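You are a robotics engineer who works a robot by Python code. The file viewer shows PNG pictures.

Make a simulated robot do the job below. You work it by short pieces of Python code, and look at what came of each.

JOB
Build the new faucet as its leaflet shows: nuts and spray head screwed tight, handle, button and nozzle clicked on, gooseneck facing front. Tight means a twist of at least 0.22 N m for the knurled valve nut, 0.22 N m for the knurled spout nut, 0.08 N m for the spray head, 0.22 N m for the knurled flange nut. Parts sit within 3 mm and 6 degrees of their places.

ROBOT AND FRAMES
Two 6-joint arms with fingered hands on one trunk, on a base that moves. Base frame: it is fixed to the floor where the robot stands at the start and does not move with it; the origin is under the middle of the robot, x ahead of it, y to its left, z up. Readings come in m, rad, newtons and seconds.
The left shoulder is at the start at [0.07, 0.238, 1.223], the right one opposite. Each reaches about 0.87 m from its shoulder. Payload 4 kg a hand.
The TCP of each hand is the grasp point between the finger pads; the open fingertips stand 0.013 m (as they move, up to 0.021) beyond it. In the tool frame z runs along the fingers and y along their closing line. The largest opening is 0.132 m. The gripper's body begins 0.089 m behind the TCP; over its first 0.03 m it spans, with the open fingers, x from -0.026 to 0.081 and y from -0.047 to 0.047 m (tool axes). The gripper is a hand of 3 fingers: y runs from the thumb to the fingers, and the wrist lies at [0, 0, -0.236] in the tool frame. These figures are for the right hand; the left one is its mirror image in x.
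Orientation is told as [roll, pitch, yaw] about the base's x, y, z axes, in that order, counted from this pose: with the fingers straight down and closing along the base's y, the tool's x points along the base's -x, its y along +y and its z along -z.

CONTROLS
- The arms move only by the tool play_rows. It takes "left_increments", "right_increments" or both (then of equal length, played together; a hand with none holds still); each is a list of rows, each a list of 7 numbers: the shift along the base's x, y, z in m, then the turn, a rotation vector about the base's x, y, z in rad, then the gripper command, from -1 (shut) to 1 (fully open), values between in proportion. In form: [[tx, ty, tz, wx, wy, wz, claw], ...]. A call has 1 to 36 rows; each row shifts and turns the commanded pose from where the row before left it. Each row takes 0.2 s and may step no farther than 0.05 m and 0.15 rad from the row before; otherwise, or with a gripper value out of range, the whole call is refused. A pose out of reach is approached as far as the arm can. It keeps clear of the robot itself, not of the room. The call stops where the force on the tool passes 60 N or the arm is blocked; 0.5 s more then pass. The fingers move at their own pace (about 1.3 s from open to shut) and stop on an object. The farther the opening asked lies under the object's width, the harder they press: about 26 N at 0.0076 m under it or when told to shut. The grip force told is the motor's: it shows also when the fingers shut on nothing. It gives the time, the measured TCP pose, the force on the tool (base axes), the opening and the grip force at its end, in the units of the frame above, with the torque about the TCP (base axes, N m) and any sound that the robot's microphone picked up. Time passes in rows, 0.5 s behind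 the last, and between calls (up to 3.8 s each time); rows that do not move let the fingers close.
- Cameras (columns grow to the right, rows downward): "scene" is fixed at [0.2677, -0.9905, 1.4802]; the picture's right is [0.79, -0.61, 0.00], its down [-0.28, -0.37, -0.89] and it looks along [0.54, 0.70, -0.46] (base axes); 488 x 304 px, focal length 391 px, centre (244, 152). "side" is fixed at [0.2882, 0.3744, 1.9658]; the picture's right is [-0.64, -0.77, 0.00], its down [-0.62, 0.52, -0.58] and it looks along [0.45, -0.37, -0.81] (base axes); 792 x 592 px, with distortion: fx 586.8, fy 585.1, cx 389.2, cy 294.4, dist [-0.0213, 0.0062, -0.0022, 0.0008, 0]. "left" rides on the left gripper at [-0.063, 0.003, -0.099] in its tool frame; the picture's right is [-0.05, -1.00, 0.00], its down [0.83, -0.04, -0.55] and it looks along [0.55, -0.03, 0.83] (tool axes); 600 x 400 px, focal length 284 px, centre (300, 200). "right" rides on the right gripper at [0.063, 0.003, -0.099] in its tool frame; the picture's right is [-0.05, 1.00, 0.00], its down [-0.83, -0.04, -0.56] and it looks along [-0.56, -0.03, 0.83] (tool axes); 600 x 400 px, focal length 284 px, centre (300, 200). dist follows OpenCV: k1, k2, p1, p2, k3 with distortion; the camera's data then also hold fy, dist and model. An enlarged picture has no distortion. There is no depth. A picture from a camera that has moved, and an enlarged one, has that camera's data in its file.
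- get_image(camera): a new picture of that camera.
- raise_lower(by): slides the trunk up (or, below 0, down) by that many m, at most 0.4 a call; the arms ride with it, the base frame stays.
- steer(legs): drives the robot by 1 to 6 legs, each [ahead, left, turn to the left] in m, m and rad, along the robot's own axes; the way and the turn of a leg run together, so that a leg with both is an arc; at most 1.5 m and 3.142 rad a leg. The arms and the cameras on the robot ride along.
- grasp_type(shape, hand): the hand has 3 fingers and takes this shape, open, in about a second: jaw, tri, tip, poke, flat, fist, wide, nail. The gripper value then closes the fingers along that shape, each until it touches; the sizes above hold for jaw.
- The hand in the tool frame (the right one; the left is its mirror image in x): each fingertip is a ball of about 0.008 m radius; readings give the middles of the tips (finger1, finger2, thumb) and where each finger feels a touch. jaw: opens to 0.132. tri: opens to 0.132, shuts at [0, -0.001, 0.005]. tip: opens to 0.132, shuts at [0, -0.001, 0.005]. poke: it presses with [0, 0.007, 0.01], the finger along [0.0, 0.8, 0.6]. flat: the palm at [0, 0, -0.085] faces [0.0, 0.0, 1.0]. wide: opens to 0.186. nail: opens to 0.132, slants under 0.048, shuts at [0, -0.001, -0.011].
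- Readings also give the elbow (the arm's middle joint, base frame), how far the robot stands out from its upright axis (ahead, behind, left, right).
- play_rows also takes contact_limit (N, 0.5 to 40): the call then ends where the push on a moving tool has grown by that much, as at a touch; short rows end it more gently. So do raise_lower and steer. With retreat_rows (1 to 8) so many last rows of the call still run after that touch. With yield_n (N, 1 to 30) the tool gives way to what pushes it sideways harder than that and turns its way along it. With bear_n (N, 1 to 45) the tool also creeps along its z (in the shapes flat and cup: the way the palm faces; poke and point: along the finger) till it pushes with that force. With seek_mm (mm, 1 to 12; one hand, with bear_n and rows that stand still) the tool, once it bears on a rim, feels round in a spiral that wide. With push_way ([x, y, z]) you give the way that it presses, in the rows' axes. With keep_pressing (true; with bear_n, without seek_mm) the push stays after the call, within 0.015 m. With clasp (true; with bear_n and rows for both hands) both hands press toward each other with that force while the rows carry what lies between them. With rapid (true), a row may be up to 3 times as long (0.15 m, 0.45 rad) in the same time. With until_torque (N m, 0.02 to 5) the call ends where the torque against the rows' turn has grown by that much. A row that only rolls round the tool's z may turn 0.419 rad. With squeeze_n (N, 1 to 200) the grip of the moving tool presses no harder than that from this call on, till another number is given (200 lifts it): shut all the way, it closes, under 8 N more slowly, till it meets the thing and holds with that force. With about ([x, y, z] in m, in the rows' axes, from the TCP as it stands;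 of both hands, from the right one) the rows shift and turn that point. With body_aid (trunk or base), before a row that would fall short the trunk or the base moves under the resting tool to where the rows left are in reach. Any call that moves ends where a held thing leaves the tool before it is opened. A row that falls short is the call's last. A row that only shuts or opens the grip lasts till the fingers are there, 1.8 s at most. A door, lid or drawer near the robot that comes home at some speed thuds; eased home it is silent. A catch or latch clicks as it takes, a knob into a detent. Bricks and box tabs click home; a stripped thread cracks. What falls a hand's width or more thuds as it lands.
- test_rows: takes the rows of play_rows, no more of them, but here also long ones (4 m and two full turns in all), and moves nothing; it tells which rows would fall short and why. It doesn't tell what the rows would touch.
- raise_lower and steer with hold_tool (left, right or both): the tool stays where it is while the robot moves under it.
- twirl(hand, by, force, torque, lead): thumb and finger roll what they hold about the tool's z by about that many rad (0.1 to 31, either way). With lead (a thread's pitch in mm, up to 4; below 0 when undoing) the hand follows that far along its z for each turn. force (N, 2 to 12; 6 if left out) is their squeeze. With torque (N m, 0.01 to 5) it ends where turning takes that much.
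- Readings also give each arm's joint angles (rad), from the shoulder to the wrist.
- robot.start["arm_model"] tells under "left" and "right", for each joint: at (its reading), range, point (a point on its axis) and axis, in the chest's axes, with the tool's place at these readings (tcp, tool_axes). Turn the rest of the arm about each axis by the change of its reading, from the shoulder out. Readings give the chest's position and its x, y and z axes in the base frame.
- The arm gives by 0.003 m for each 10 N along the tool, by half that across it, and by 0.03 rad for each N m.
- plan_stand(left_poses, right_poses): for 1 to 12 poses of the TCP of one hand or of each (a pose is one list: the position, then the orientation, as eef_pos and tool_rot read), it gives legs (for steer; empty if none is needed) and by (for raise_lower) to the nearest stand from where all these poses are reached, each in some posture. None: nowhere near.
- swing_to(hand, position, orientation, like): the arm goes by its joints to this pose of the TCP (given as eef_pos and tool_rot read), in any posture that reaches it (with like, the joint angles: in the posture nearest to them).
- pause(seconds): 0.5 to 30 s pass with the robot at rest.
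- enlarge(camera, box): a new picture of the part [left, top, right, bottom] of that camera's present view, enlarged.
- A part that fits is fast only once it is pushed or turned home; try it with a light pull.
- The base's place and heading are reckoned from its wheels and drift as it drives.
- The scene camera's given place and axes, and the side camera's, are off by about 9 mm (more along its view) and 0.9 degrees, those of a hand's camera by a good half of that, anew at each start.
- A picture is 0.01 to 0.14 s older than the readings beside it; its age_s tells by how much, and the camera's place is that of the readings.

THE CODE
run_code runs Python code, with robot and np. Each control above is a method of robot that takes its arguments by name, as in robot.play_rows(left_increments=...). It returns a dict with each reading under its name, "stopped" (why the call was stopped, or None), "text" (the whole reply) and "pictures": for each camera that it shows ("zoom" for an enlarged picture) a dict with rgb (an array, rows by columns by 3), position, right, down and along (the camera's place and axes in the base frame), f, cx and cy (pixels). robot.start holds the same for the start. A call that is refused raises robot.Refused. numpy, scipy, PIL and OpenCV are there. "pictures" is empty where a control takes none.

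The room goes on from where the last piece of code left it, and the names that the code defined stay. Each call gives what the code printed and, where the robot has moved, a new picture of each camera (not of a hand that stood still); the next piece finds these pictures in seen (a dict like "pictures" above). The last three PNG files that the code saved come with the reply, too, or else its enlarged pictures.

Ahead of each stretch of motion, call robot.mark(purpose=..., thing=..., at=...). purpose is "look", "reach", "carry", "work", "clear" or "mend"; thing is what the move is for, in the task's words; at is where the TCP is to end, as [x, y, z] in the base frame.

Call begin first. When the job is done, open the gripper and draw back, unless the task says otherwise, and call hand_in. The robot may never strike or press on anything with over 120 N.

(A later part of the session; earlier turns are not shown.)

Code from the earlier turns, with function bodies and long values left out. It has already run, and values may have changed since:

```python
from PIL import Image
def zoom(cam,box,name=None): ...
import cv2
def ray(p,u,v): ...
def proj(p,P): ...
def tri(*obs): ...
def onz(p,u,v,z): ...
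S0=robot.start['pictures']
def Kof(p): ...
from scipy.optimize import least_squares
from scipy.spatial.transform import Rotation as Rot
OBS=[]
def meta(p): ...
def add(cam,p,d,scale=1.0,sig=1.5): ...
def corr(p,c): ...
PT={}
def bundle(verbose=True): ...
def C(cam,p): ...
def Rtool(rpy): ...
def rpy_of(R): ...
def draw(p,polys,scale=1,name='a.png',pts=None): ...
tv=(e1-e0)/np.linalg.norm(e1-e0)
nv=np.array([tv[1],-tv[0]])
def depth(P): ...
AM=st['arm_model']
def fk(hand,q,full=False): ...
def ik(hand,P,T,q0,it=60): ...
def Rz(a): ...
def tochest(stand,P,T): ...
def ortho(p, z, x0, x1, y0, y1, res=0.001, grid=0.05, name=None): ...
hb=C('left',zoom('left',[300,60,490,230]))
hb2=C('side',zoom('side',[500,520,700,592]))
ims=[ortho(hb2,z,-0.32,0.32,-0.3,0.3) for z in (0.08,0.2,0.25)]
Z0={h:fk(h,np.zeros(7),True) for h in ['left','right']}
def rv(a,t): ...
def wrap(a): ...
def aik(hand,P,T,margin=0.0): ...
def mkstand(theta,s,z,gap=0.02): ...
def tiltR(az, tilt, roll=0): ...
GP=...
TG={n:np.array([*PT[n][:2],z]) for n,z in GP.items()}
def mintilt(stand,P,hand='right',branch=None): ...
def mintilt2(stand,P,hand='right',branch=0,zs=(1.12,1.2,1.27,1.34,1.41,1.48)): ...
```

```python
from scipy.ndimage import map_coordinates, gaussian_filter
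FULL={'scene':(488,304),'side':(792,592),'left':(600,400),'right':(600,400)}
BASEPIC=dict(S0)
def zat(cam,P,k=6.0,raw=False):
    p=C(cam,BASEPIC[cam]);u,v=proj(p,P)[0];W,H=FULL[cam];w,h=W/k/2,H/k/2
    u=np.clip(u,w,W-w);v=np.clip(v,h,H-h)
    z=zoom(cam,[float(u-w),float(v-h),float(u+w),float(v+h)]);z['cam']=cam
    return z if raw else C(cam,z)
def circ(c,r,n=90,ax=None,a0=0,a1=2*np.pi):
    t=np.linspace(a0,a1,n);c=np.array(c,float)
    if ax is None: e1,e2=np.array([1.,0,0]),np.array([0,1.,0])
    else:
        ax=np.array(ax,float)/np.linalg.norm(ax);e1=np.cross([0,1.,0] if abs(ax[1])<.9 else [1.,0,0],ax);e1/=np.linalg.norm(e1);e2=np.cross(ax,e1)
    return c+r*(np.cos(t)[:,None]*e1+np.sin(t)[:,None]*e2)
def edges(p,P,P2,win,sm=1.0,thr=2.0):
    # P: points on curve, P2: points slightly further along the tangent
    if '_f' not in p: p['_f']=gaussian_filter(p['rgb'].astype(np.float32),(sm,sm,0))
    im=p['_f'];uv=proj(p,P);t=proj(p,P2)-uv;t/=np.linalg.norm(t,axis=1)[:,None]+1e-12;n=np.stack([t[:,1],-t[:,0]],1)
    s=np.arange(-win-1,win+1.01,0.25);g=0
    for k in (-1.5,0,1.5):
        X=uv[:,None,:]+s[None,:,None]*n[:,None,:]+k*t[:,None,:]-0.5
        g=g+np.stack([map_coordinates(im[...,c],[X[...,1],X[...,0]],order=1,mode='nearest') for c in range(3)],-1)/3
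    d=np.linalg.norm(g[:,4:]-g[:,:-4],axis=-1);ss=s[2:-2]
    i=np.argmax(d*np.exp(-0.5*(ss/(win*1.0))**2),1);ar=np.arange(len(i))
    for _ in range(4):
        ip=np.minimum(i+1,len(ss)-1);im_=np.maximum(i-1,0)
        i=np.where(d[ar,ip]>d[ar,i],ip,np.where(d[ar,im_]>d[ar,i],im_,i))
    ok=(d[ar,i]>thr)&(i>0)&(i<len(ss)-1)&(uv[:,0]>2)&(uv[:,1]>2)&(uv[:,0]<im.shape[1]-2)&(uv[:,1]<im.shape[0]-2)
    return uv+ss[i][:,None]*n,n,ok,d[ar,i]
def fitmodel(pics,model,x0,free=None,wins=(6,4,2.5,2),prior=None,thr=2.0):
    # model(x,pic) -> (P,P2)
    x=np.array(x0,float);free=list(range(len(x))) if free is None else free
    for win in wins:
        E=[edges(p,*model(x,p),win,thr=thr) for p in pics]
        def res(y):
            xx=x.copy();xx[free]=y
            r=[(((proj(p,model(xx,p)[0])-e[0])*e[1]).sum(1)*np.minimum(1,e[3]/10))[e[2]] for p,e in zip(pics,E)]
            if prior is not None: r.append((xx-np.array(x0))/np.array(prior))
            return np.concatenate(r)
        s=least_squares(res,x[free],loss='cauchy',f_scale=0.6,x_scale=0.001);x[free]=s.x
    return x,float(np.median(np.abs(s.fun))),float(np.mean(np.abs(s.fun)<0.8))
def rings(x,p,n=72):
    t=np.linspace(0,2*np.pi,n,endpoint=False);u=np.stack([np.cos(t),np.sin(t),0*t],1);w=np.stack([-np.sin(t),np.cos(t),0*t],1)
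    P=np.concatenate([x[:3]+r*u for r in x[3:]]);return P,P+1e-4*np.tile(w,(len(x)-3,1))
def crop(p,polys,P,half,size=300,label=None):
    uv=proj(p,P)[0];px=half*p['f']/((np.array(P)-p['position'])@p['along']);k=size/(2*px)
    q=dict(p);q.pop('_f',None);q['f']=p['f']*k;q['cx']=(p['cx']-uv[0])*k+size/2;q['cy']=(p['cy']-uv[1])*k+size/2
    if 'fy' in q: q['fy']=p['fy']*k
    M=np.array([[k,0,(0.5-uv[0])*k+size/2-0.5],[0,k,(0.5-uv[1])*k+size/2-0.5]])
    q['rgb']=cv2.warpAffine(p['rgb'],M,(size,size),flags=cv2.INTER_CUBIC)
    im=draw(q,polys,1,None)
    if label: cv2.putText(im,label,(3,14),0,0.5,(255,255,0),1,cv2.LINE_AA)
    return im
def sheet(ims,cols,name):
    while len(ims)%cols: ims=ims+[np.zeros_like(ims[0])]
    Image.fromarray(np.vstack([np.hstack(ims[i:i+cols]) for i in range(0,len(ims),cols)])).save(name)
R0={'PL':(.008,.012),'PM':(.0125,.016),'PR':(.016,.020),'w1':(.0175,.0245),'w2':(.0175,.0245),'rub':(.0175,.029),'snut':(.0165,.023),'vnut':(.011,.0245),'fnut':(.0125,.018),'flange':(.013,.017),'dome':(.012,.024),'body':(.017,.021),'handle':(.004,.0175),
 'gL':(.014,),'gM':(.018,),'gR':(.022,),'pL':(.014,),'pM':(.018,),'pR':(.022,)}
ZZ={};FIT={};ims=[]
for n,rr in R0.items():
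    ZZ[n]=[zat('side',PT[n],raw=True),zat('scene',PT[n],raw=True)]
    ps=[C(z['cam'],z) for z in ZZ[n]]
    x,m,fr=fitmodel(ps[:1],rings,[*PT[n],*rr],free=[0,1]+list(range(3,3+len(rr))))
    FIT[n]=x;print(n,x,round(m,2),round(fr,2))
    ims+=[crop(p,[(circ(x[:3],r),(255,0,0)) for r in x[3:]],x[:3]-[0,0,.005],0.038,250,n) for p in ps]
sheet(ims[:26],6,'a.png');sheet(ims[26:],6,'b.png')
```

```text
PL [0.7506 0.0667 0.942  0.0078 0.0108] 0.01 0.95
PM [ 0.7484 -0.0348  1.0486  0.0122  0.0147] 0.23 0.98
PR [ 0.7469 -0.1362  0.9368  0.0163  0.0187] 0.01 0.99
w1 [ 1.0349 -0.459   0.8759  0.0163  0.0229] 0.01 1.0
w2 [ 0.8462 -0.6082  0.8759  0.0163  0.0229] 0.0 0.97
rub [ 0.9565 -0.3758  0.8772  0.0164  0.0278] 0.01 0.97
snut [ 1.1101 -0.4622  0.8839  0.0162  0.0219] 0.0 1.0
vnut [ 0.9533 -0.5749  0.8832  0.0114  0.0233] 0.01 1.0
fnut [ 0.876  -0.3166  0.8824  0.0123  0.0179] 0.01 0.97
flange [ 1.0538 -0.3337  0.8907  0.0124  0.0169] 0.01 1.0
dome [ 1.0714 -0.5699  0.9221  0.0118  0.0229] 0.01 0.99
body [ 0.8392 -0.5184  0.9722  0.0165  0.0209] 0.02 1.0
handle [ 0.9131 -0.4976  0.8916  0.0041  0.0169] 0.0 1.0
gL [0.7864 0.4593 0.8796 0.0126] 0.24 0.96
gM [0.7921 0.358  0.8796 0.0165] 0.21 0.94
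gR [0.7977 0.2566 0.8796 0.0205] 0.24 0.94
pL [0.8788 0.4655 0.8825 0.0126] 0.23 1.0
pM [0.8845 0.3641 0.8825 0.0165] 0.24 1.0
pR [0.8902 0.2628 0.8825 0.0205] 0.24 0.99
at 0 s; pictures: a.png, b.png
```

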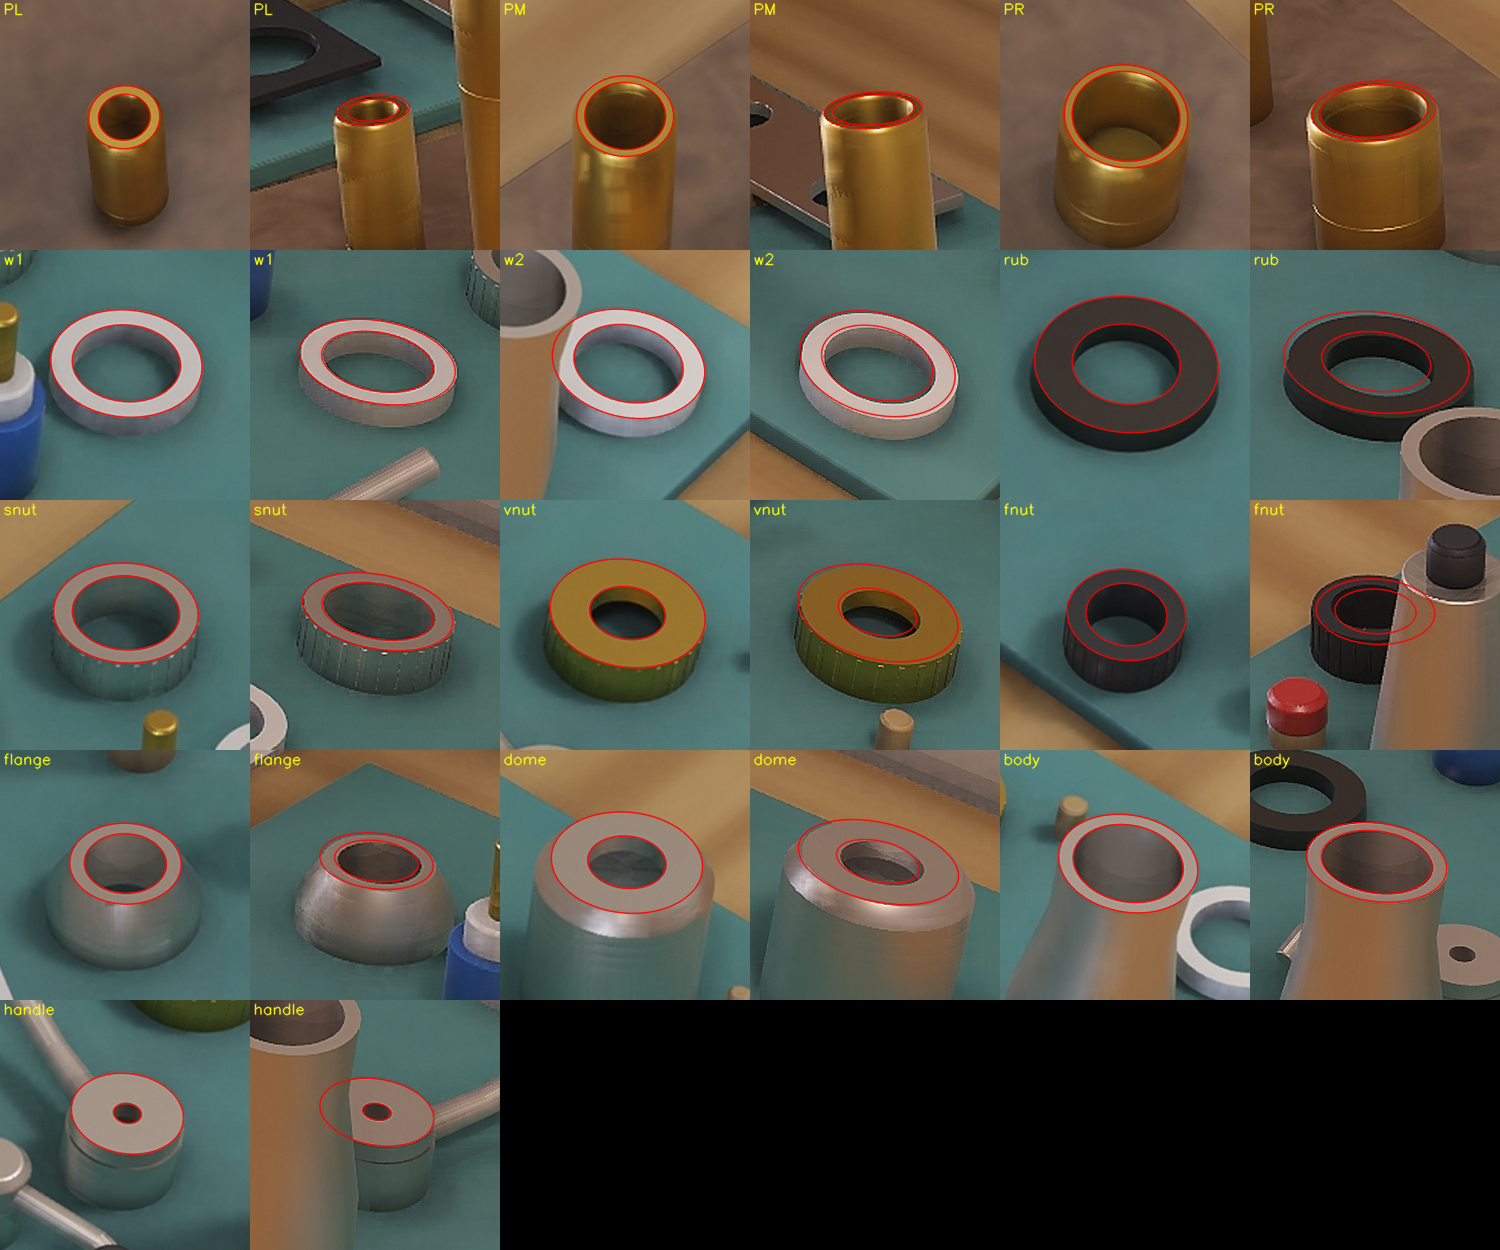

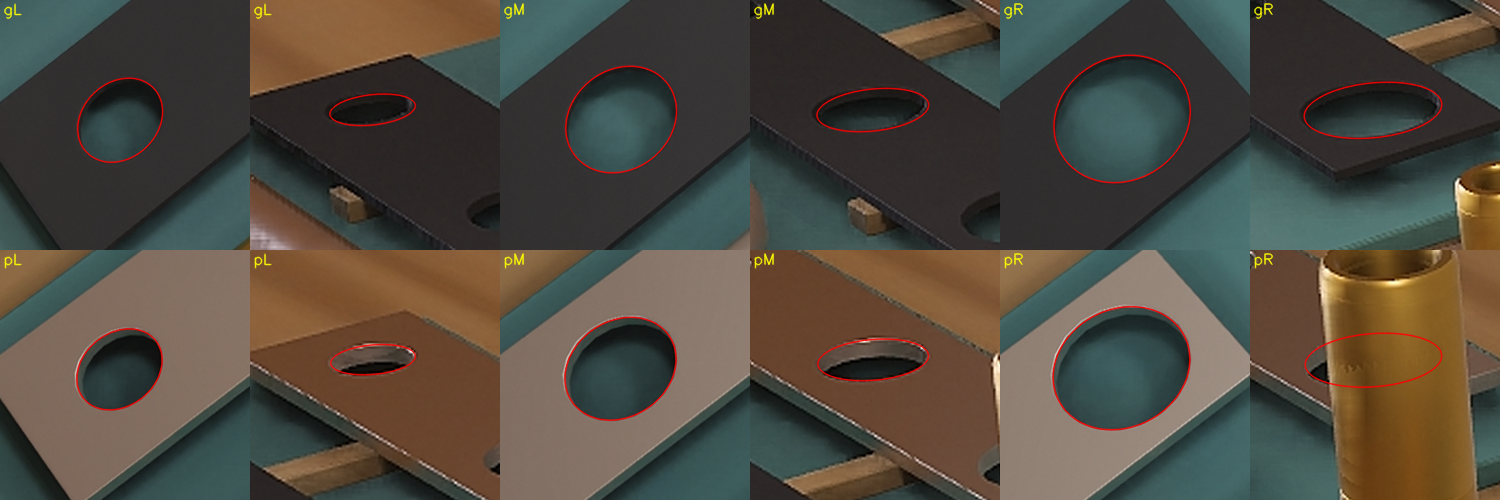

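```python
def edges(p,P,P2,win,sm=1.0,thr=2.0):
    if '_f' not in p: p['_f']=gaussian_filter(p['rgb'].astype(np.float32),(sm,sm,0))
    im=p['_f'];uv=proj(p,P);t=proj(p,P2)-uv;t/=np.linalg.norm(t,axis=1)[:,None]+1e-12;n=np.stack([t[:,1],-t[:,0]],1)
    s=np.arange(-win-1,win+1.01,0.25);g=0
    for k in (-1.5,0,1.5):
        X=uv[:,None,:]+s[None,:,None]*n[:,None,:]+k*t[:,None,:]-0.5
        g=g+np.stack([map_coordinates(im[...,c],[X[...,1],X[...,0]],order=1,mode='nearest') for c in range(3)],-1)/3
    d=np.linalg.norm(g[:,4:]-g[:,:-4],axis=-1);ss=s[2:-2]
    i=np.argmax(d*np.exp(-0.5*(ss/(win*1.0))**2),1);ar=np.arange(len(i))
    for _ in range(4):
        ip=np.minimum(i+1,len(ss)-1);im_=np.maximum(i-1,0)
        i=np.where(d[ar,ip]>d[ar,i],ip,np.where(d[ar,im_]>d[ar,i],im_,i))
    ip=np.minimum(i+1,len(ss)-1);im_=np.maximum(i-1,0)
    den=d[ar,ip]+d[ar,im_]-2*d[ar,i];off=np.clip(np.where(den<-1e-6,0.5*(d[ar,im_]-d[ar,ip])/np.minimum(den,-1e-6),0),-.5,.5)*0.25
    ok=(d[ar,i]>thr)&(i>0)&(i<len(ss)-1)&(uv[:,0]>2)&(uv[:,1]>2)&(uv[:,0]<im.shape[1]-2)&(uv[:,1]<im.shape[0]-2)
    return uv+(ss[i]+off)[:,None]*n,n,ok,d[ar,i]
RAD={n:FIT[n][3:] for n in FIT}
def obs_ring(z,n,c0=None,wins=(6,4,2.5,2),sig=0.5,rr=None,addit=True,name=None):
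    p=C(z['cam'],z);c0=PT[n] if c0 is None else c0;rr=RAD[n] if rr is None else rr
    x,m,fr=fitmodel([p],rings,[*c0,*rr],free=[0,1],wins=wins)
    u,v=proj(p,x[:3])[0]
    if addit: OBS.append((z['cam'],z,name or n,u,v,sig))
    return x,m,fr,crop(p,[(circ(x[:3],r),(255,0,0)) for r in x[3:]],x[:3],max(rr)*1.5,200,'%s %.2f'%(n,fr))
OBS[:]=[o for o in OBS if not(o[2] in FIT and o[0]!='right')]
ims=[]
for n in FIT:
    for z in ZZ[n]:
        if z['cam']=='scene' and n in('pR','gL','gM','gR'): continue
        x,m,fr,im=obs_ring(z,n,FIT[n][:3],sig=0.5 if z['cam']=='side' else 0.7);ims.append(im)
OBS[:]=[o for o in OBS if not(o[2] in FIT and o[0]=='right')]
for n in ['w1','w2','body','snut','flange','fnut','dome','PR','handle']:
    x,m,fr,im=obs_ring(zat('right',PT[n],raw=True),n,sig=0.7);ims.append(im)
sheet(ims,9,'a.png')
bundle()
for n in FIT: print(n,PT[n])
lf=C('left',S0['left'])
print('fridge',[onz(lf,*uv,0.0) for uv in [(213,45),(212,12)]],[onz(lf,*uv,0.1) for uv in [(213,45),(212,12)]],[onz(lf,0,135,z) for z in (0.1,0.5,0.8)])
sc=C('scene',S0['scene']);print([onz(sc,*uv,0.05) for uv in [(50,277),(62,282)]])
def Ry(a): return Rot.from_euler('y',a).as_matrix()
def Rx(a): return Rot.from_euler('x',a).as_matrix()
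def Rdown(yaw): return Rz(yaw)@np.diag([-1.,1,-1])
def marg(hand,q):
    rg=np.array(AM[hand]['range']);m=np.minimum(q-rg[:,0],rg[:,1]-q);m[2]=9;m[3]=min(m[3],(q[3]-0.35));return m.min()
def best(hand,stand,P,T,branch=0):
    ss=[q for q in aik(hand,*tochest(stand,np.array(P),T)) if (branch is None or (q[1]<np.pi/2)==(branch==0))]
    return max([marg(hand,q) for q in ss],default=-1)
res=[]
for side in (1,-1):
  pts=[PT['gM']+side*0.07*(PT['gL']-PT['gM'])/.1016,PT['pM']+side*0.07*(PT['pL']-PT['pM'])/.1016]
  f=np.array([*PT['PM'][:2],0.89])+[0,side*.07,0]
  pts+=[f,f+[0,0,.185]]
  for th in (-30,-20,-10,0,10):
    for sS in np.arange(-0.1,0.35,0.04):
      for z in (1.22,1.27,1.32,1.37):
        t=np.radians(th);s=sS-0.2377*np.cos(t)-0.068*np.sin(t);stn=mkstand(t,s,z,0.025)
        res.append((min(best('left',stn,P,Rdown(side*np.pi/2)) for P in pts),side,th,round(sS,2),z,np.round(stn,3)))
res.sort(key=lambda r:-r[0])
for r in res[:14]: print(r)
```

```text
cost 12.181429491055699 149
scene [-0.0004  0.0001  0.0013  0.0041 -0.0114  0.003 ]
side [-0.0008 -0.001   0.0004  0.0018  0.0015 -0.0024]
right [-0.0002 -0.0003 -0.0005 -0.0028 -0.0012  0.0004]
left [ 0. -0.  0. -0. -0. -0.]
PL [0.7489 0.0657 0.9434]
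PM [ 0.7471 -0.0356  1.0496]
PR [ 0.7453 -0.137   0.9381]
w1 [ 1.0329 -0.4595  0.8772]
w2 [ 0.8447 -0.609   0.8771]
rub [ 0.9554 -0.3773  0.8772]
snut [ 1.1079 -0.4626  0.8852]
vnut [ 0.9519 -0.5758  0.8841]
fnut [ 0.8733 -0.3162  0.8853]
flange [ 1.0523 -0.3348  0.8913]
dome [ 1.0698 -0.5707  0.9229]
body [ 0.8377 -0.5189  0.9736]
handle [ 0.9112 -0.4979  0.8931]
gL [0.7844 0.4576 0.8809]
gM [0.7902 0.3565 0.8809]
gR [0.7958 0.2553 0.8809]
pL [0.8763 0.4637 0.8842]
pM [0.8821 0.3626 0.8842]
pR [0.8878 0.2615 0.8841]
fridge [array([0.3457, 0.6973, 0.    ]), array([0.4537, 0.6882, 0.    ])] [array([0.3558, 0.6709, 0.1   ]), array([0.4552, 0.6625, 0.1   ])] [array([-0.0298,  1.6153,  0.1   ]), array([0.1441, 1.1831, 0.5   ]), array([0.2745, 0.8589, 0.8   ])]
[array([0.3541, 0.7404, 0.05  ]), array([0.3926, 0.6696, 0.05  ])]
(-1, 1, -30, np.float64(-0.1), 1.22, array([ 0.227, -0.309, -0.404,  1.22 ]))
(-1, 1, -30, np.float64(-0.1), 1.27, array([ 0.227, -0.309, -0.404,  1.27 ]))
(-1, 1, -30, np.float64(-0.1), 1.32, array([ 0.227, -0.309, -0.404,  1.32 ]))
(-1, 1, -30, np.float64(-0.1), 1.37, array([ 0.227, -0.309, -0.404,  1.37 ]))
(-1, 1, -30, np.float64(-0.06), 1.22, array([ 0.222, -0.269, -0.404,  1.22 ]))
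(-1, 1, -30, np.float64(-0.06), 1.27, array([ 0.222, -0.269, -0.404,  1.27 ]))
(-1, 1, -30, np.float64(-0.06), 1.32, array([ 0.222, -0.269, -0.404,  1.32 ]))
(-1, 1, -30, np.float64(-0.06), 1.37, array([ 0.222, -0.269, -0.404,  1.37 ]))
(-1, 1, -30, np.float64(-0.02), 1.22, array([ 0.217, -0.229, -0.404,  1.22 ]))
(-1, 1, -30, np.float64(-0.02), 1.27, array([ 0.217, -0.229, -0.404,  1.27 ]))
(-1, 1, -30, np.float64(-0.02), 1.32, array([ 0.217, -0.229, -0.404,  1.32 ]))
(-1, 1, -30, np.float64(-0.02), 1.37, array([ 0.217, -0.229, -0.404,  1.37 ]))
(-1, 1, -30, np.float64(0.02), 1.22, array([ 0.212, -0.19 , -0.404,  1.22 ]))
(-1, 1, -30, np.float64(0.02), 1.27, array([ 0.212, -0.19 , -0.404,  1.27 ]))
at 0 s; pictures: a.png
```

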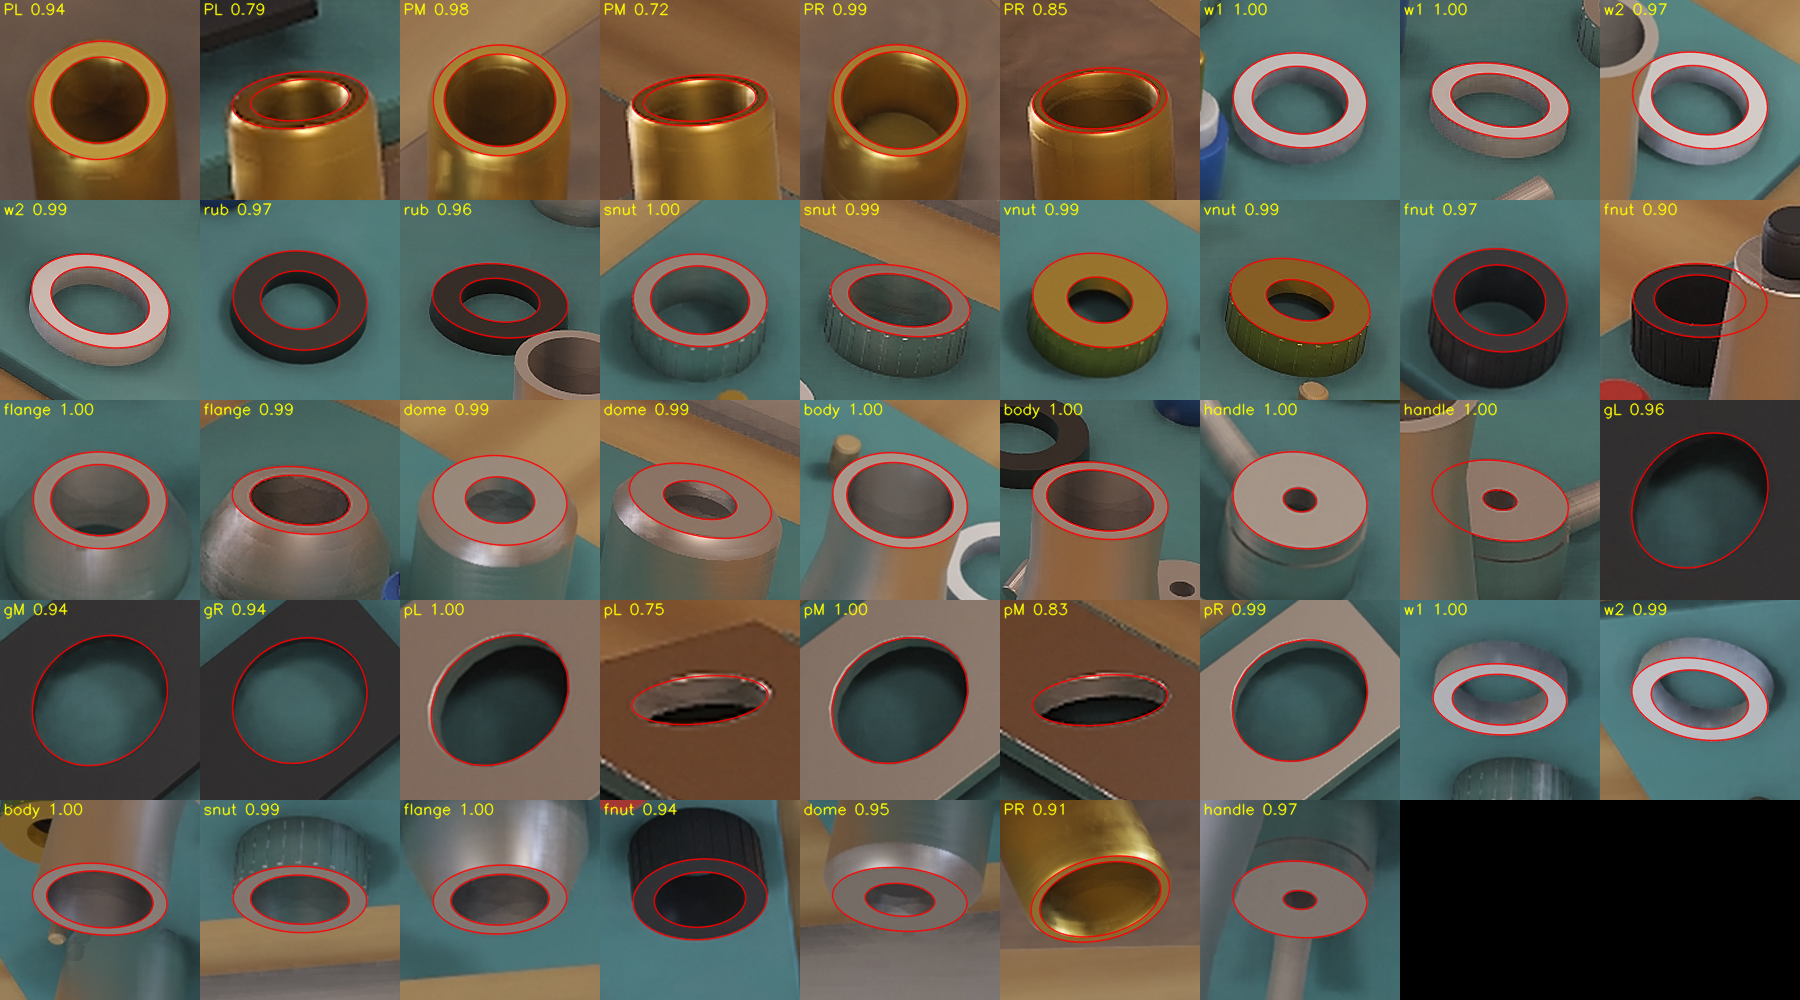

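```python
def zrange(hand,stn,P,T,branch=0,m=0.04):
    zz=[z for z in np.arange(1.05,1.496,0.01) if best(hand,(*stn[:3],z),P,T,branch)>m]
    return '%.2f-%.2f'%(zz[0],zz[-1]) if zz else '    -    '
for side in (1,-1):
  pts=[PT['gM']+side*0.07*(PT['gL']-PT['gM'])/.1016,PT['pM']+side*0.07*(PT['pL']-PT['pM'])/.1016]
  f=np.array([*PT['PM'][:2],0.89])+[0,side*.07,0]
  pts+=[f,f+[0,0,.18]]
  for th in (-20,-7,0):
    for sS in np.arange(-0.1,0.25,0.06):
        t=np.radians(th);s=sS-0.2377*np.cos(t)-0.068*np.sin(t);stn=mkstand(t,s,z,0.025)
        print(side,th,'%.2f'%sS,np.round(stn[:3],3),[zrange('left',stn,P,Rdown(side*np.pi/2)) for P in pts])
```

```text
1 -20 -0.10 [ 0.245 -0.335 -0.23 ] ['    -    ', '    -    ', '1.07-1.49', '1.25-1.49']
1 -20 -0.04 [ 0.237 -0.275 -0.23 ] ['    -    ', '    -    ', '1.23-1.49', '1.41-1.49']
1 -20 0.02 [ 0.23  -0.216 -0.23 ] ['1.08-1.29', '    -    ', '1.31-1.46', '1.49-1.49']
1 -20 0.08 [ 0.223 -0.156 -0.23 ] ['1.09-1.38', '    -    ', '1.33-1.49', '    -    ']
1 -20 0.14 [ 0.216 -0.097 -0.23 ] ['1.11-1.44', '1.05-1.23', '1.34-1.49', '    -    ']
1 -20 0.20 [ 0.209 -0.037 -0.23 ] ['1.14-1.48', '1.13-1.31', '1.32-1.49', '    -    ']
1 -7 -0.10 [ 0.28  -0.358 -0.003] ['    -    ', '    -    ', '1.29-1.49', '1.47-1.49']
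1 -7 -0.04 [ 0.273 -0.299 -0.003] ['    -    ', '    -    ', '1.32-1.34', '    -    ']
1 -7 0.02 [ 0.266 -0.239 -0.003] ['1.06-1.24', '    -    ', '    -    ', '    -    ']
1 -7 0.08 [ 0.259 -0.18  -0.003] ['1.15-1.35', '    -    ', '    -    ', '    -    ']
1 -7 0.14 [ 0.252 -0.12  -0.003] ['1.18-1.41', '    -    ', '    -    ', '    -    ']
1 -7 0.20 [ 0.244 -0.061 -0.003] ['1.22-1.46', '1.08-1.25', '1.39-1.41', '    -    ']
1 0 -0.10 [ 0.304 -0.366  0.12 ] ['    -    ', '    -    ', '1.31-1.49', '1.49-1.49']
1 0 -0.04 [ 0.297 -0.306  0.12 ] ['    -    ', '    -    ', '    -    ', '    -    ']
1 0 0.02 [ 0.29  -0.247  0.12 ] ['1.05-1.22', '    -    ', '    -    ', '    -    ']
1 0 0.08 [ 0.283 -0.187  0.12 ] ['1.15-1.34', '    -    ', '    -    ', '    -    ']
1 0 0.14 [ 0.276 -0.127  0.12 ] ['1.20-1.41', '    -    ', '1.39-1.42', '    -    ']
1 0 0.20 [ 0.269 -0.068  0.12 ] ['1.23-1.45', '1.05-1.23', '    -    ', '    -    ']
-1 -20 -0.10 [ 0.245 -0.335 -0.23 ] ['1.08-1.35', '    -    ', '1.32-1.49', '    -    ']
-1 -20 -0.04 [ 0.237 -0.275 -0.23 ] ['1.09-1.42', '1.10-1.14', '1.34-1.49', '    -    ']
-1 -20 0.02 [ 0.23  -0.216 -0.23 ] ['1.10-1.47', '1.11-1.29', '1.34-1.49', '    -    ']
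-1 -20 0.08 [ 0.223 -0.156 -0.23 ] ['1.14-1.49', '1.15-1.35', '1.32-1.49', '    -    ']
-1 -20 0.14 [ 0.216 -0.097 -0.23 ] ['1.20-1.49', '1.18-1.38', '1.30-1.49', '1.48-1.49']
-1 -20 0.20 [ 0.209 -0.037 -0.23 ] ['1.25-1.49', '1.20-1.40', '1.43-1.49', '    -    ']
-1 -7 -0.10 [ 0.28  -0.358 -0.003] ['1.12-1.31', '    -    ', '1.34-1.49', '    -    ']
-1 -7 -0.04 [ 0.273 -0.299 -0.003] ['1.16-1.39', '    -    ', '1.34-1.49', '    -    ']
-1 -7 0.02 [ 0.266 -0.239 -0.003] ['1.20-1.44', '1.05-1.23', '1.32-1.49', '    -    ']
-1 -7 0.08 [ 0.259 -0.18  -0.003] ['1.23-1.48', '1.13-1.31', '1.46-1.49', '    -    ']
-1 -7 0.14 [ 0.252 -0.12  -0.003] ['1.26-1.49', '1.17-1.34', '    -    ', '    -    ']
-1 -7 0.20 [ 0.244 -0.061 -0.003] ['1.28-1.49', '1.18-1.36', '    -    ', '    -    ']
-1 0 -0.10 [ 0.304 -0.366  0.12 ] ['1.12-1.30', '    -    ', '1.34-1.49', '    -    ']
-1 0 -0.04 [ 0.297 -0.306  0.12 ] ['1.18-1.38', '    -    ', '1.32-1.49', '    -    ']
-1 0 0.02 [ 0.29  -0.247  0.12 ] ['1.21-1.43', '1.05-1.20', '1.46-1.49', '    -    ']
-1 0 0.08 [ 0.283 -0.187  0.12 ] ['1.24-1.47', '1.12-1.29', '    -    ', '    -    ']
-1 0 0.14 [ 0.276 -0.127  0.12 ] ['1.27-1.49', '1.16-1.33', '    -    ', '    -    ']
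-1 0 0.20 [ 0.269 -0.068  0.12 ] ['1.28-1.49', '1.17-1.35', '    -    ', '    -    ']
at 0 s; pictures: none, as the robot has not moved
```

```python
def vq(hand,stand,zs,P,T):
    # vectorised over trunk height; returns margins [branch][z] ignoring the roll joints
    sgn=1 if hand=='left' else -1
    x,y,h=stand[:3];Rm=Rz(-h);tz=Rm@T[:,2]
    W0=Rm@(np.array(P)-[x,y,0])-0.2364*tz-np.array([0.068,sgn*0.2377,0.0006])
    Wx,Wy,Wz=W0[0],W0[1],W0[2]-np.array(zs)
    u=np.array([0.0304,0.3205]);f=np.array([-0.0295,0.3155]);lu,lf_=np.linalg.norm(u),np.linalg.norm(f)
    c=(Wx**2+Wy**2+Wz**2-lu*lu-lf_**2)/(2*lu*lf_);ok=np.abs(c)<1
    e=np.arccos(np.clip(c,-1,1))+np.arctan2(*u)-np.arctan2(*f)
    a=u[0]+f[0]*np.cos(e)+f[1]*np.sin(e);b=u[1]+f[1]*np.cos(e)-f[0]*np.sin(e)
    s=sgn*Wy/b;ok&=np.abs(s)<1;out=[]
    for q2 in (np.arcsin(np.clip(s,-1,1)),np.pi-np.arcsin(np.clip(s,-1,1))):
        q1=wrap(np.arctan2(Wx,-Wz)-np.arctan2(a,b*np.cos(q2)))
        fa,fb=np.sin(e),np.cos(e)
        fx=fa*np.cos(q1)+fb*np.cos(q2)*np.sin(q1);fy=sgn*fb*np.sin(q2);fz=fa*np.sin(q1)-fb*np.cos(q2)*np.cos(q1)
        q6=np.arccos(np.clip(fx*tz[0]+fy*tz[1]+fz*tz[2],-1,1))
        m=np.min([q1+1.152,2.967-q1,q2+0.401,2.566-q2,e-0.35,2.513-e,2.007-q6,np.abs(q2-np.pi/2)-0.15],0)
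        out.append(np.where(ok,m,-1))
    return np.array(out)
zs=np.arange(1.05,1.491,0.02)
res=[]
for hand in ('left','right'):
 sg=1 if hand=='left' else -1
 for side in (1,-1):
  pts=[PT['gM']+side*0.07*(PT['gL']-PT['gM'])/.1016,PT['pM']+side*0.07*(PT['pL']-PT['pM'])/.1016]
  f=np.array([*PT['PM'][:2],0.89])+[0,side*.07,0]
  pts+=[f,f+[0,0,.18]]
  for th in range(-70,71,10):
   for gap in (0.025,0.06,0.1):
    for sS in np.arange(-0.3,0.5,0.02):
        t=np.radians(th);s=sS-sg*0.2377*np.cos(t)-0.068*np.sin(t);stn=mkstand(t,s,0,gap)
        if stn[1]>0.3 or stn[1]<-0.6: continue
        M=np.array([vq(hand,stn,zs,P,Rdown(0)) for P in pts])
        for br in (0,1):
            mv=M[:,br].max(1).min();mc=M[:,br].min(0)
            if mv>0.03: res.append((round(mc.max(),2),round(mv,2),hand,side,br,th,gap,round(sS,2),round(zs[mc.argmax()],2),np.round(stn[:3],3),zs[M[:,br].argmax(1)].round(2)))
for hand in ('left','right'):
    for key in (0,1):
        rr=sorted([r for r in res if r[2]==hand],key=lambda r:-r[key])
        for r in rr[:7]: print(*r)
        print()
```

```text
0.22 0.22 left 1 0 -70 0.06 0.28 1.49 [ 0.164  0.222 -1.102] [1.49 1.47 1.49 1.49]
0.19 0.19 left 1 0 -70 0.06 0.26 1.49 [ 0.166  0.202 -1.102] [1.49 1.47 1.49 1.49]
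0.19 0.19 left -1 0 -70 0.06 0.14 1.49 [ 0.18   0.083 -1.102] [1.49 1.49 1.49 1.49]
0.18 0.24 left -1 0 -60 0.025 0.06 1.49 [ 0.207 -0.037 -0.928] [1.49 1.47 1.49 1.49]
0.17 0.17 left 1 0 -70 0.06 0.3 1.49 [ 0.161  0.242 -1.102] [1.49 1.47 1.49 1.49]
0.16 0.16 left 1 0 -70 0.06 0.24 1.49 [ 0.168  0.182 -1.102] [1.49 1.47 1.49 1.49]
0.16 0.26 left 1 0 -60 0.025 0.2 1.47 [ 0.19   0.102 -0.928] [1.49 1.45 1.49 1.49]

0.02 0.37 left -1 0 -60 0.025 0.38 1.35 [ 0.169  0.281 -0.928] [1.49 1.43 1.31 1.49]
0.02 0.36 left -1 0 -60 0.06 0.36 1.35 [ 0.136  0.256 -0.928] [1.49 1.39 1.31 1.49]
0.03 0.35 left 1 0 -50 0.1 0.44 1.35 [ 0.078  0.289 -0.753] [1.43 1.29 1.29 1.47]
-1.0 0.35 left -1 0 -70 0.1 0.36 1.05 [ 0.114  0.297 -1.102] [1.49 1.41 1.29 1.47]
0.01 0.35 left -1 0 -60 0.1 0.34 1.33 [ 0.099  0.232 -0.928] [1.47 1.35 1.29 1.47]
0.04 0.35 left -1 0 -50 0.1 0.3 1.37 [ 0.095  0.15  -0.753] [1.43 1.31 1.33 1.49]
-0.01 0.34 left 1 0 -50 0.1 0.42 1.35 [ 0.081  0.269 -0.753] [1.43 1.29 1.33 1.49]

0.09 0.25 right -1 0 10 0.025 0.08 1.29 [0.196 0.266 0.294] [1.45 1.27 1.49 1.49]
0.07 0.22 right -1 0 10 0.025 0.06 1.29 [0.199 0.246 0.294] [1.45 1.25 1.49 1.49]
0.01 0.29 right -1 0 10 0.025 0.1 1.27 [0.194 0.286 0.294] [1.47 1.27 1.47 1.49]
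-0.08 0.19 right -1 0 10 0.025 0.04 1.27 [0.201 0.226 0.294] [1.45 1.23 1.49 1.49]
-0.22 0.16 right -1 0 10 0.025 0.02 1.25 [0.204 0.206 0.294] [1.43 1.19 1.49 1.49]
-0.24 0.09 right 1 0 20 0.025 0.12 1.19 [0.171 0.281 0.469] [1.39 1.11 1.49 1.49]
-0.25 0.11 right -1 0 0 0.025 0.08 1.29 [0.226 0.285 0.12 ] [1.47 1.27 1.49 1.49]

0.01 0.29 right -1 0 10 0.025 0.1 1.27 [0.194 0.286 0.294] [1.47 1.27 1.47 1.49]
-1.0 0.26 right -1 0 20 0.025 0.0 1.05 [0.185 0.162 0.469] [1.43 1.21 1.49 1.49]
0.09 0.25 right -1 0 10 0.025 0.08 1.29 [0.196 0.266 0.294] [1.45 1.27 1.49 1.49]
0.07 0.22 right -1 0 10 0.025 0.06 1.29 [0.199 0.246 0.294] [1.45 1.25 1.49 1.49]
-1.0 0.21 right -1 0 20 0.06 0.08 1.05 [0.141 0.237 0.469] [1.39 1.17 1.47 1.49]
-1.0 0.2 right -1 0 20 0.025 -0.02 1.05 [0.187 0.142 0.469] [1.41 1.17 1.49 1.49]
-0.08 0.19 right -1 0 10 0.025 0.04 1.27 [0.201 0.226 0.294] [1.45 1.23 1.49 1.49]
at 0 s; pictures: none, as the robot has not moved
```

```python
for th in range(-50,11,10):
  for side in (1,-1):
    rr=sorted([r for r in res if r[2]=='left' and r[5]==th and r[3]==side],key=lambda r:-r[1])
    for r in rr[:2]: print(*r)
print()
# right hand main stand
TG2={n:np.array([*PT[n][:2],z]) for n,z in GP.items()}
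TG2.update({'PLlo':np.array([*PT['PL'][:2],0.915]),'PLhi':np.array([*PT['PL'][:2],1.03]),'PMhi':np.array([*PT['PM'][:2],1.085]),'PMlo':np.array([*PT['PM'][:2],1.0]),'PRlo':np.array([*PT['PR'][:2],0.92]),'PRhi':np.array([*PT['PR'][:2],1.02])})
def mt(stn,P,mm=0.08,br=0):
    sh=np.array([stn[0],stn[1],0])+Rz(stn[2])@np.array([0.068,-0.2377,0]);az=np.arctan2(P[1]-sh[1],P[0]-sh[0])
    for t in range(0,45,2):
        for da in ([0] if t==0 else [0,.5,-.5,1.1,-1.1]):
            if vq('right',stn,zs,P,tiltR(az+da,np.radians(t)))[br].max()>mm: return t
    return 99
print('             ',' '.join('%5s'%n[:5] for n in TG2))
for th in (30,35,40,45,50):
    for sS in (-0.42,-0.45,-0.48,-0.51):
        t=np.radians(th);s=sS+0.2377*np.cos(t)-0.068*np.sin(t)
        stn=mkstand(t,s,1.2,0.025)
        print('R',th,'%.2f   '%sS,' '.join('%5d'%mt(stn,P) for P in TG2.values()),np.round(stn[:3],3))
```

```text
0.03 0.35 left 1 0 -50 0.1 0.44 1.35 [ 0.078  0.289 -0.753] [1.43 1.29 1.29 1.47]
-0.01 0.34 left 1 0 -50 0.1 0.42 1.35 [ 0.081  0.269 -0.753] [1.43 1.29 1.33 1.49]
0.04 0.35 left -1 0 -50 0.1 0.3 1.37 [ 0.095  0.15  -0.753] [1.43 1.31 1.33 1.49]
0.02 0.34 left -1 0 -50 0.06 0.34 1.35 [ 0.13   0.195 -0.753] [1.47 1.37 1.31 1.49]
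-0.1 0.31 left 1 0 -40 0.1 0.4 1.29 [ 0.083  0.211 -0.579] [1.41 1.23 1.31 1.49]
-0.04 0.31 left 1 0 -40 0.1 0.42 1.29 [ 0.081  0.231 -0.579] [1.41 1.23 1.29 1.47]
-0.06 0.32 left -1 0 -40 0.1 0.28 1.31 [ 0.098  0.092 -0.579] [1.41 1.25 1.33 1.49]
-0.08 0.31 left -1 0 -40 0.1 0.26 1.33 [ 0.1    0.072 -0.579] [1.41 1.25 1.35 1.49]
-0.12 0.2 left 1 0 -30 0.06 0.36 1.35 [ 0.137  0.144 -0.404] [1.43 1.29 1.43 1.49]
-0.15 0.19 left 1 0 -30 0.06 0.34 1.35 [ 0.139  0.124 -0.404] [1.43 1.29 1.45 1.49]
-0.24 0.23 left -1 0 -30 0.1 0.22 1.25 [ 0.114  0.    -0.404] [1.39 1.17 1.39 1.49]
-0.29 0.22 left -1 0 -30 0.1 0.2 1.25 [ 0.116 -0.02  -0.404] [1.39 1.17 1.41 1.49]
-0.36 0.15 left 1 0 -20 0.06 0.28 1.27 [ 0.165  0.038 -0.23 ] [1.39 1.19 1.47 1.49]
-0.42 0.12 left 1 0 -20 0.06 0.26 1.25 [ 0.167  0.018 -0.23 ] [1.39 1.17 1.49 1.49]
-0.35 0.12 left -1 0 -20 0.06 0.14 1.29 [ 0.181 -0.101 -0.23 ] [1.41 1.23 1.49 1.49]
-0.38 0.1 left -1 0 -20 0.06 0.12 1.29 [ 0.184 -0.121 -0.23 ] [1.41 1.21 1.49 1.49]
-0.54 0.05 left 1 0 -10 0.025 0.18 1.25 [ 0.237 -0.076 -0.055] [1.39 1.17 1.49 1.49]
-0.46 0.05 left 1 0 -10 0.025 0.2 1.27 [ 0.235 -0.056 -0.055] [1.39 1.21 1.49 1.49]
-0.47 0.04 left -1 0 -10 0.025 0.04 1.29 [ 0.254 -0.215 -0.055] [1.39 1.21 1.49 1.49]

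               pump  snut  dome flang  cart    w1   rub  vnut handl   noz  fnut   btn  body    w2  PLlo  PLhi  PMhi  PMlo  PRlo  PRhi
R 30 -0.42       12    14     8     2     0     0     0     0     0     0     0     0     0     0     4     4     0     0     0     0 [ 0.224 -0.285  0.643]
R 30 -0.45       12    14     6     2     0     0     0     0     0     0     0     0     0     0    10    10     2     0     0     0 [ 0.227 -0.315  0.643]
R 30 -0.48       12    12     4     4     0     0     0     0     0     0     0     0     0     0    16    16     6     0     0     0 [ 0.231 -0.345  0.643]
R 30 -0.51       14    12     2     4     0     0     0     0     0     0     0     0     0     0    24    24    10     4     0     0 [ 0.235 -0.375  0.643]
R 35 -0.42       10    12     6     0     0     0     0     0     0     0     0     0     0     0     0     0     0     0     0     0 [ 0.222 -0.302  0.73 ]
R 35 -0.45       10    10     4     0     0     0     0     0     0     0     0     0     0     0     0     0     0     0     0     0 [ 0.226 -0.331  0.73 ]
R 35 -0.48       10    10     2     0     0     0     0     0     0     0     0     0     0     0     4     4     0     0     0     0 [ 0.229 -0.361  0.73 ]
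R 35 -0.51       10    10     0     2     0     0     0     0     0     0     0     0     0     0    14    14     0     0     0     0 [ 0.233 -0.391  0.73 ]
R 40 -0.42        8     8     4     0     0     0     0     0     0     0     0     0     0     0     0     0     2     0     0     0 [ 0.223 -0.319  0.818]
R 40 -0.45        8     8     0     0     0     0     0     0     0     0     0     0     0     0     0     0     0     0     0     0 [ 0.226 -0.349  0.818]
R 40 -0.48        8     8     0     0     0     0     0     0     0     0     0     0     0     0     0     0     0     0     0     0 [ 0.23  -0.379  0.818]
R 40 -0.51        8     6     0     0     0     0     0     0     0     0     0     0     0     0     6     6     0     0     0     0 [ 0.233 -0.408  0.818]
R 45 -0.42        4     6     0     0     0     0     0     0     0     0     0     0    10     0     0     0     4     0     0     0 [ 0.226 -0.337  0.905]
R 45 -0.45        4     4     0     0     0     0     0     0     0     0     0     0     2     0     0     0     0     0     0     0 [ 0.229 -0.367  0.905]
R 45 -0.48        4     4     0     0     0     0     0     0     0     0     0     0     0     0     0     0     0     0     0     0 [ 0.233 -0.397  0.905]
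R 45 -0.51        4     4     0     0     0     0     0     0     0     0     0     0     0     0     4     4     0     0     0     0 [ 0.236 -0.427  0.905]
R 50 -0.42        2     2     0     0     0     0     0     0     0     0     0     0    18     0     0     0     6     0     0     0 [ 0.231 -0.356  0.992]
R 50 -0.45        2     2     0     0     0     0     0     0     0     0     0     0    12     0     0     0     2     0     0     0 [ 0.235 -0.386  0.992]
R 50 -0.48        2     0     0     0     0     0     0     0     0     0     0     0     8     0     0     0     0     0     0     0 [ 0.239 -0.415  0.992]
R 50 -0.51        2     0     0     0     0     0     0     0     0     0     0     0     0     0     4     4     0     0     0     0 [ 0.242 -0.445  0.992]
at 0 s; pictures: none, as the robot has not moved
```

```python
from scipy.interpolate import PchipInterpolator
from scipy.spatial.transform import Slerp
ST=dict(robot.start)
STAND=0;POSE=0;SOFF={};POFF={}
def upd(r,show=True,hand=None):
    global POSE
    for k,v in r.items():
        if k not in('pictures',): ST[k]=v
    POSE+=1
    if show:
        extra=[l for l in r['text'].split('\n') if not l.startswith(('left_','right_','time_s','trunk travel','robot x','stands out','chest '))]
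        for h in ([hand] if hand else ['left','right']):
            print(h,'t',ST['time_s'],'p',np.array(ST[h+'_eef_pos']),'rpy',ST[h+'_tool_rot'],'F',ST[h+'_wrist_force'],'M',ST[h+'_moment'],'w',ST[h+'_width'],'g',ST[h+'_grasp_force'])
        if r.get('stopped') or extra: print('   STOP:' if r.get('stopped') else '   ',r.get('stopped') or '',extra)
    return r
def pose(h): return np.array(ST[h+'_eef_pos'],float),Rtool(ST[h+'_tool_rot'])
def curstand(): return (*ST['robot x, y, heading'],ST['chest position'][2])
def claw(w): return float(np.clip(2*w/0.132-1,-1,1))
GRIP={'left':1.0,'right':1.0}
def mkrows(h,wps,v=0.04,w=0.12,start=None,blend=0.03,ease=True,nmin=1):
    # wps: list of (pos or None, R or None, claw or None); corners are rounded
    p0,R0_=pose(h) if start is None else start[:2];g0=GRIP[h] if start is None or len(start)<3 else start[2]
    Ps=[p0];Rs=[R0_];Gs=[g0]
    for wp in wps:
        wp=list(wp)+[None]*(3-len(wp))
        Ps.append(Ps[-1] if wp[0] is None else np.array(wp[0],float));Rs.append(Rs[-1] if wp[1] is None else wp[1]);Gs.append(Gs[-1] if wp[2] is None else wp[2])
    Ps=np.array(Ps);RR=Rot.from_matrix(np.array(Rs))
    seg=[max(np.linalg.norm(Ps[i+1]-Ps[i])/v,(RR[i+1]*RR[i].inv()).magnitude()/w,1e-3) for i in range(len(Ps)-1)]
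    T=np.concatenate([[0],np.cumsum(seg)]);L=T[-1]
    n=max(nmin,int(np.ceil(L+(1.5 if ease and L>1.5 else 0))))
    if ease and n>=3:
        wts=np.ones(n);wts[0]=0.55;wts[-1]=0.35;wts[-2]=0.75 if n>3 else 1
    else: wts=np.ones(n)
    tt=np.concatenate([[0],np.cumsum(wts)])/wts.sum()*L
    sl=Slerp(T,RR);b=blend/v
    def at(t):
        hw=min(b,t,L-t);ts=t+hw*np.linspace(-1,1,9)
        return np.array([np.interp(ts,T,Ps[:,k]).mean() for k in range(3)])
    P=np.array([at(t) for t in tt]);R=sl(np.clip(tt,0,L));G=np.interp(tt,T,Gs)
    rows=[[*map(float,P[i+1]-P[i]),*map(float,(R[i+1]*R[i].inv()).as_rotvec()),float(G[i+1])] for i in range(n)]
    return rows,P,R
def check(h,P,R,stand=None,branch=0):
    stand=stand or curstand();q=None;out=[]
    qc=np.array(ST[h+'_joint angles'])
    for p,r in zip(P,R.as_matrix()):
        ss=[s for s in aik(h,*tochest(stand,p,r),-0.3) if (s[1]<np.pi/2)==(branch==0)]
        if not ss: out.append(-9);continue
        s=min(ss,key=lambda s:np.abs(wrap(s-qc)).sum());s=qc+wrap(s-qc);qc=s;out.append(marg(h,s))
    return np.round(out,2),qc
def play(h,rows,show=True,**kw):
    r=robot.play_rows(**{h+'_increments':rows},**kw);GRIP[h]=rows[-1][6]
    return upd(r,show,h)
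def go(h,wps,v=0.04,w=0.12,blend=0.03,ease=True,still=0,nmin=1,test=True,**kw):
    rows,P,R=mkrows(h,wps,v,w,blend=blend,ease=ease,nmin=nmin)
    rows+=[[0,0,0,0,0,0,rows[-1][6]]]*still
    if test:
        t=robot.test_rows(**{h+'_increments':rows})
        global LASTTEST;LASTTEST=t
        if not testok(t): raise RuntimeError('test: '+t['text'])
    return play(h,rows,**kw)
def testok(t): return 'short' not in t['text'] or 'no row' in t['text'].lower()
t=robot.test_rows(left_increments=[[0.02,0,0,0,0,0,1]]);print({k:v for k,v in t.items() if k!='pictures'})
t=robot.test_rows(left_increments=[[0.02,0,0,0,0,0,1],[0.8,0,0,0,0,0,1]]);print({k:v for k,v in t.items() if k!='pictures'})
stn=(0.165,0.038,-0.23)
ug=(PT['gL']-PT['gR']);ug/=np.linalg.norm(ug);yaw_g=np.arctan2(ug[1],ug[0]);print(yaw_g)
for P in [PT['gM']+0.07*ug,PT['gM']+0.07*ug+[0,0,.08],PT['pM']+0.07*ug,PT['pM']+0.07*ug+[0,0,.06],[.748,.034,.89],[.748,.034,1.07],[.79,.15,1.1]]:
    print(np.array(P),zrange('left',stn,P,Rdown(yaw_g),m=0.08))
for z in (1.4,1.45): print(aik('left',*tochest((*stn,z),PT['gM']+0.07*ug+[0,0,.08],Rdown(yaw_g))))
print(aik('left',*tochest((*stn,1.49),np.array([.748,.034,1.07]),Rdown(1.55))))
print(aik('left',*tochest((*stn,1.49),np.array([.748,.034,.89]),Rdown(1.55))))
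```

```text
{'stopped': None, 'text': 'left hand would fall short: row 1 (row 1: joint 2 at its end (1 is at the shoulder); short by 0.017 m and 0.0 rad; the last pose is in reach with the trunk moved by 0.05 m; with body_aid the robot looks for a place from which the rows are in reach)\nleft fingertips at the last pose, as now bent (base frame): [[0.442, 0.436, 1.156], [0.418, 0.436, 1.156], [0.43, 0.287, 1.157]]', 'left hand would fall short': 'row 1 (row 1: joint 2 at its end (1 is at the shoulder); short by 0.017 m and 0.0 rad; the last pose is in reach with the trunk moved by 0.05 m; with body_aid the robot looks for a place from which the rows are in reach)', 'left fingertips at the last pose, as now bent (base frame)': [[0.442, 0.436, 1.156], [0.418, 0.436, 1.156], [0.43, 0.287, 1.157]]}
{'stopped': None, 'text': 'left hand would fall short: row 1, 2 (row 1: joint 2 at its end (1 is at the shoulder); short by 0.017 m and 0.0 rad; no clear posture reaches the last pose from here; with body_aid the robot looks for a place from which the rows are in reach)\nleft fingertips at the last pose, as now bent (base frame): [[1.242, 0.436, 1.156], [1.218, 0.436, 1.156], [1.23, 0.287, 1.157]]', 'left hand would fall short': 'row 1, 2 (row 1: joint 2 at its end (1 is at the shoulder); short by 0.017 m and 0.0 rad; no clear posture reaches the last pose from here; with body_aid the robot looks for a place from which the rows are in reach)', 'left fingertips at the last pose, as now bent (base frame)': [[1.242, 0.436, 1.156], [1.218, 0.436, 1.156], [1.23, 0.287, 1.157]]}
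1.6270886101995097
[0.7862 0.4263 0.8809] 1.22-1.46
[0.7862 0.4263 0.9609] 1.30-1.49
[0.8782 0.4325 0.8842]     -    
[0.8782 0.4325 0.9442]     -    
[0.748 0.034 0.89 ] 1.29-1.49
[0.748 0.034 1.07 ] 1.47-1.49
[0.79 0.15 1.1 ]     -    
[array([ 0.4763,  0.6307,  0.    ,  1.1429, -2.5855,  1.6903,  0.0372])]
[array([ 0.4827,  0.5779,  0.    ,  0.9978, -2.6365,  1.5586, -0.0144])]
[array([ 0.5623, -0.2517,  0.    ,  1.2895, -0.2216, -1.8594, -2.8602])]
[array([ 0.6644, -0.1806,  0.    ,  0.5477, -0.1509, -1.2238, -2.7686])]
at 0 s; pictures: scene, side
```

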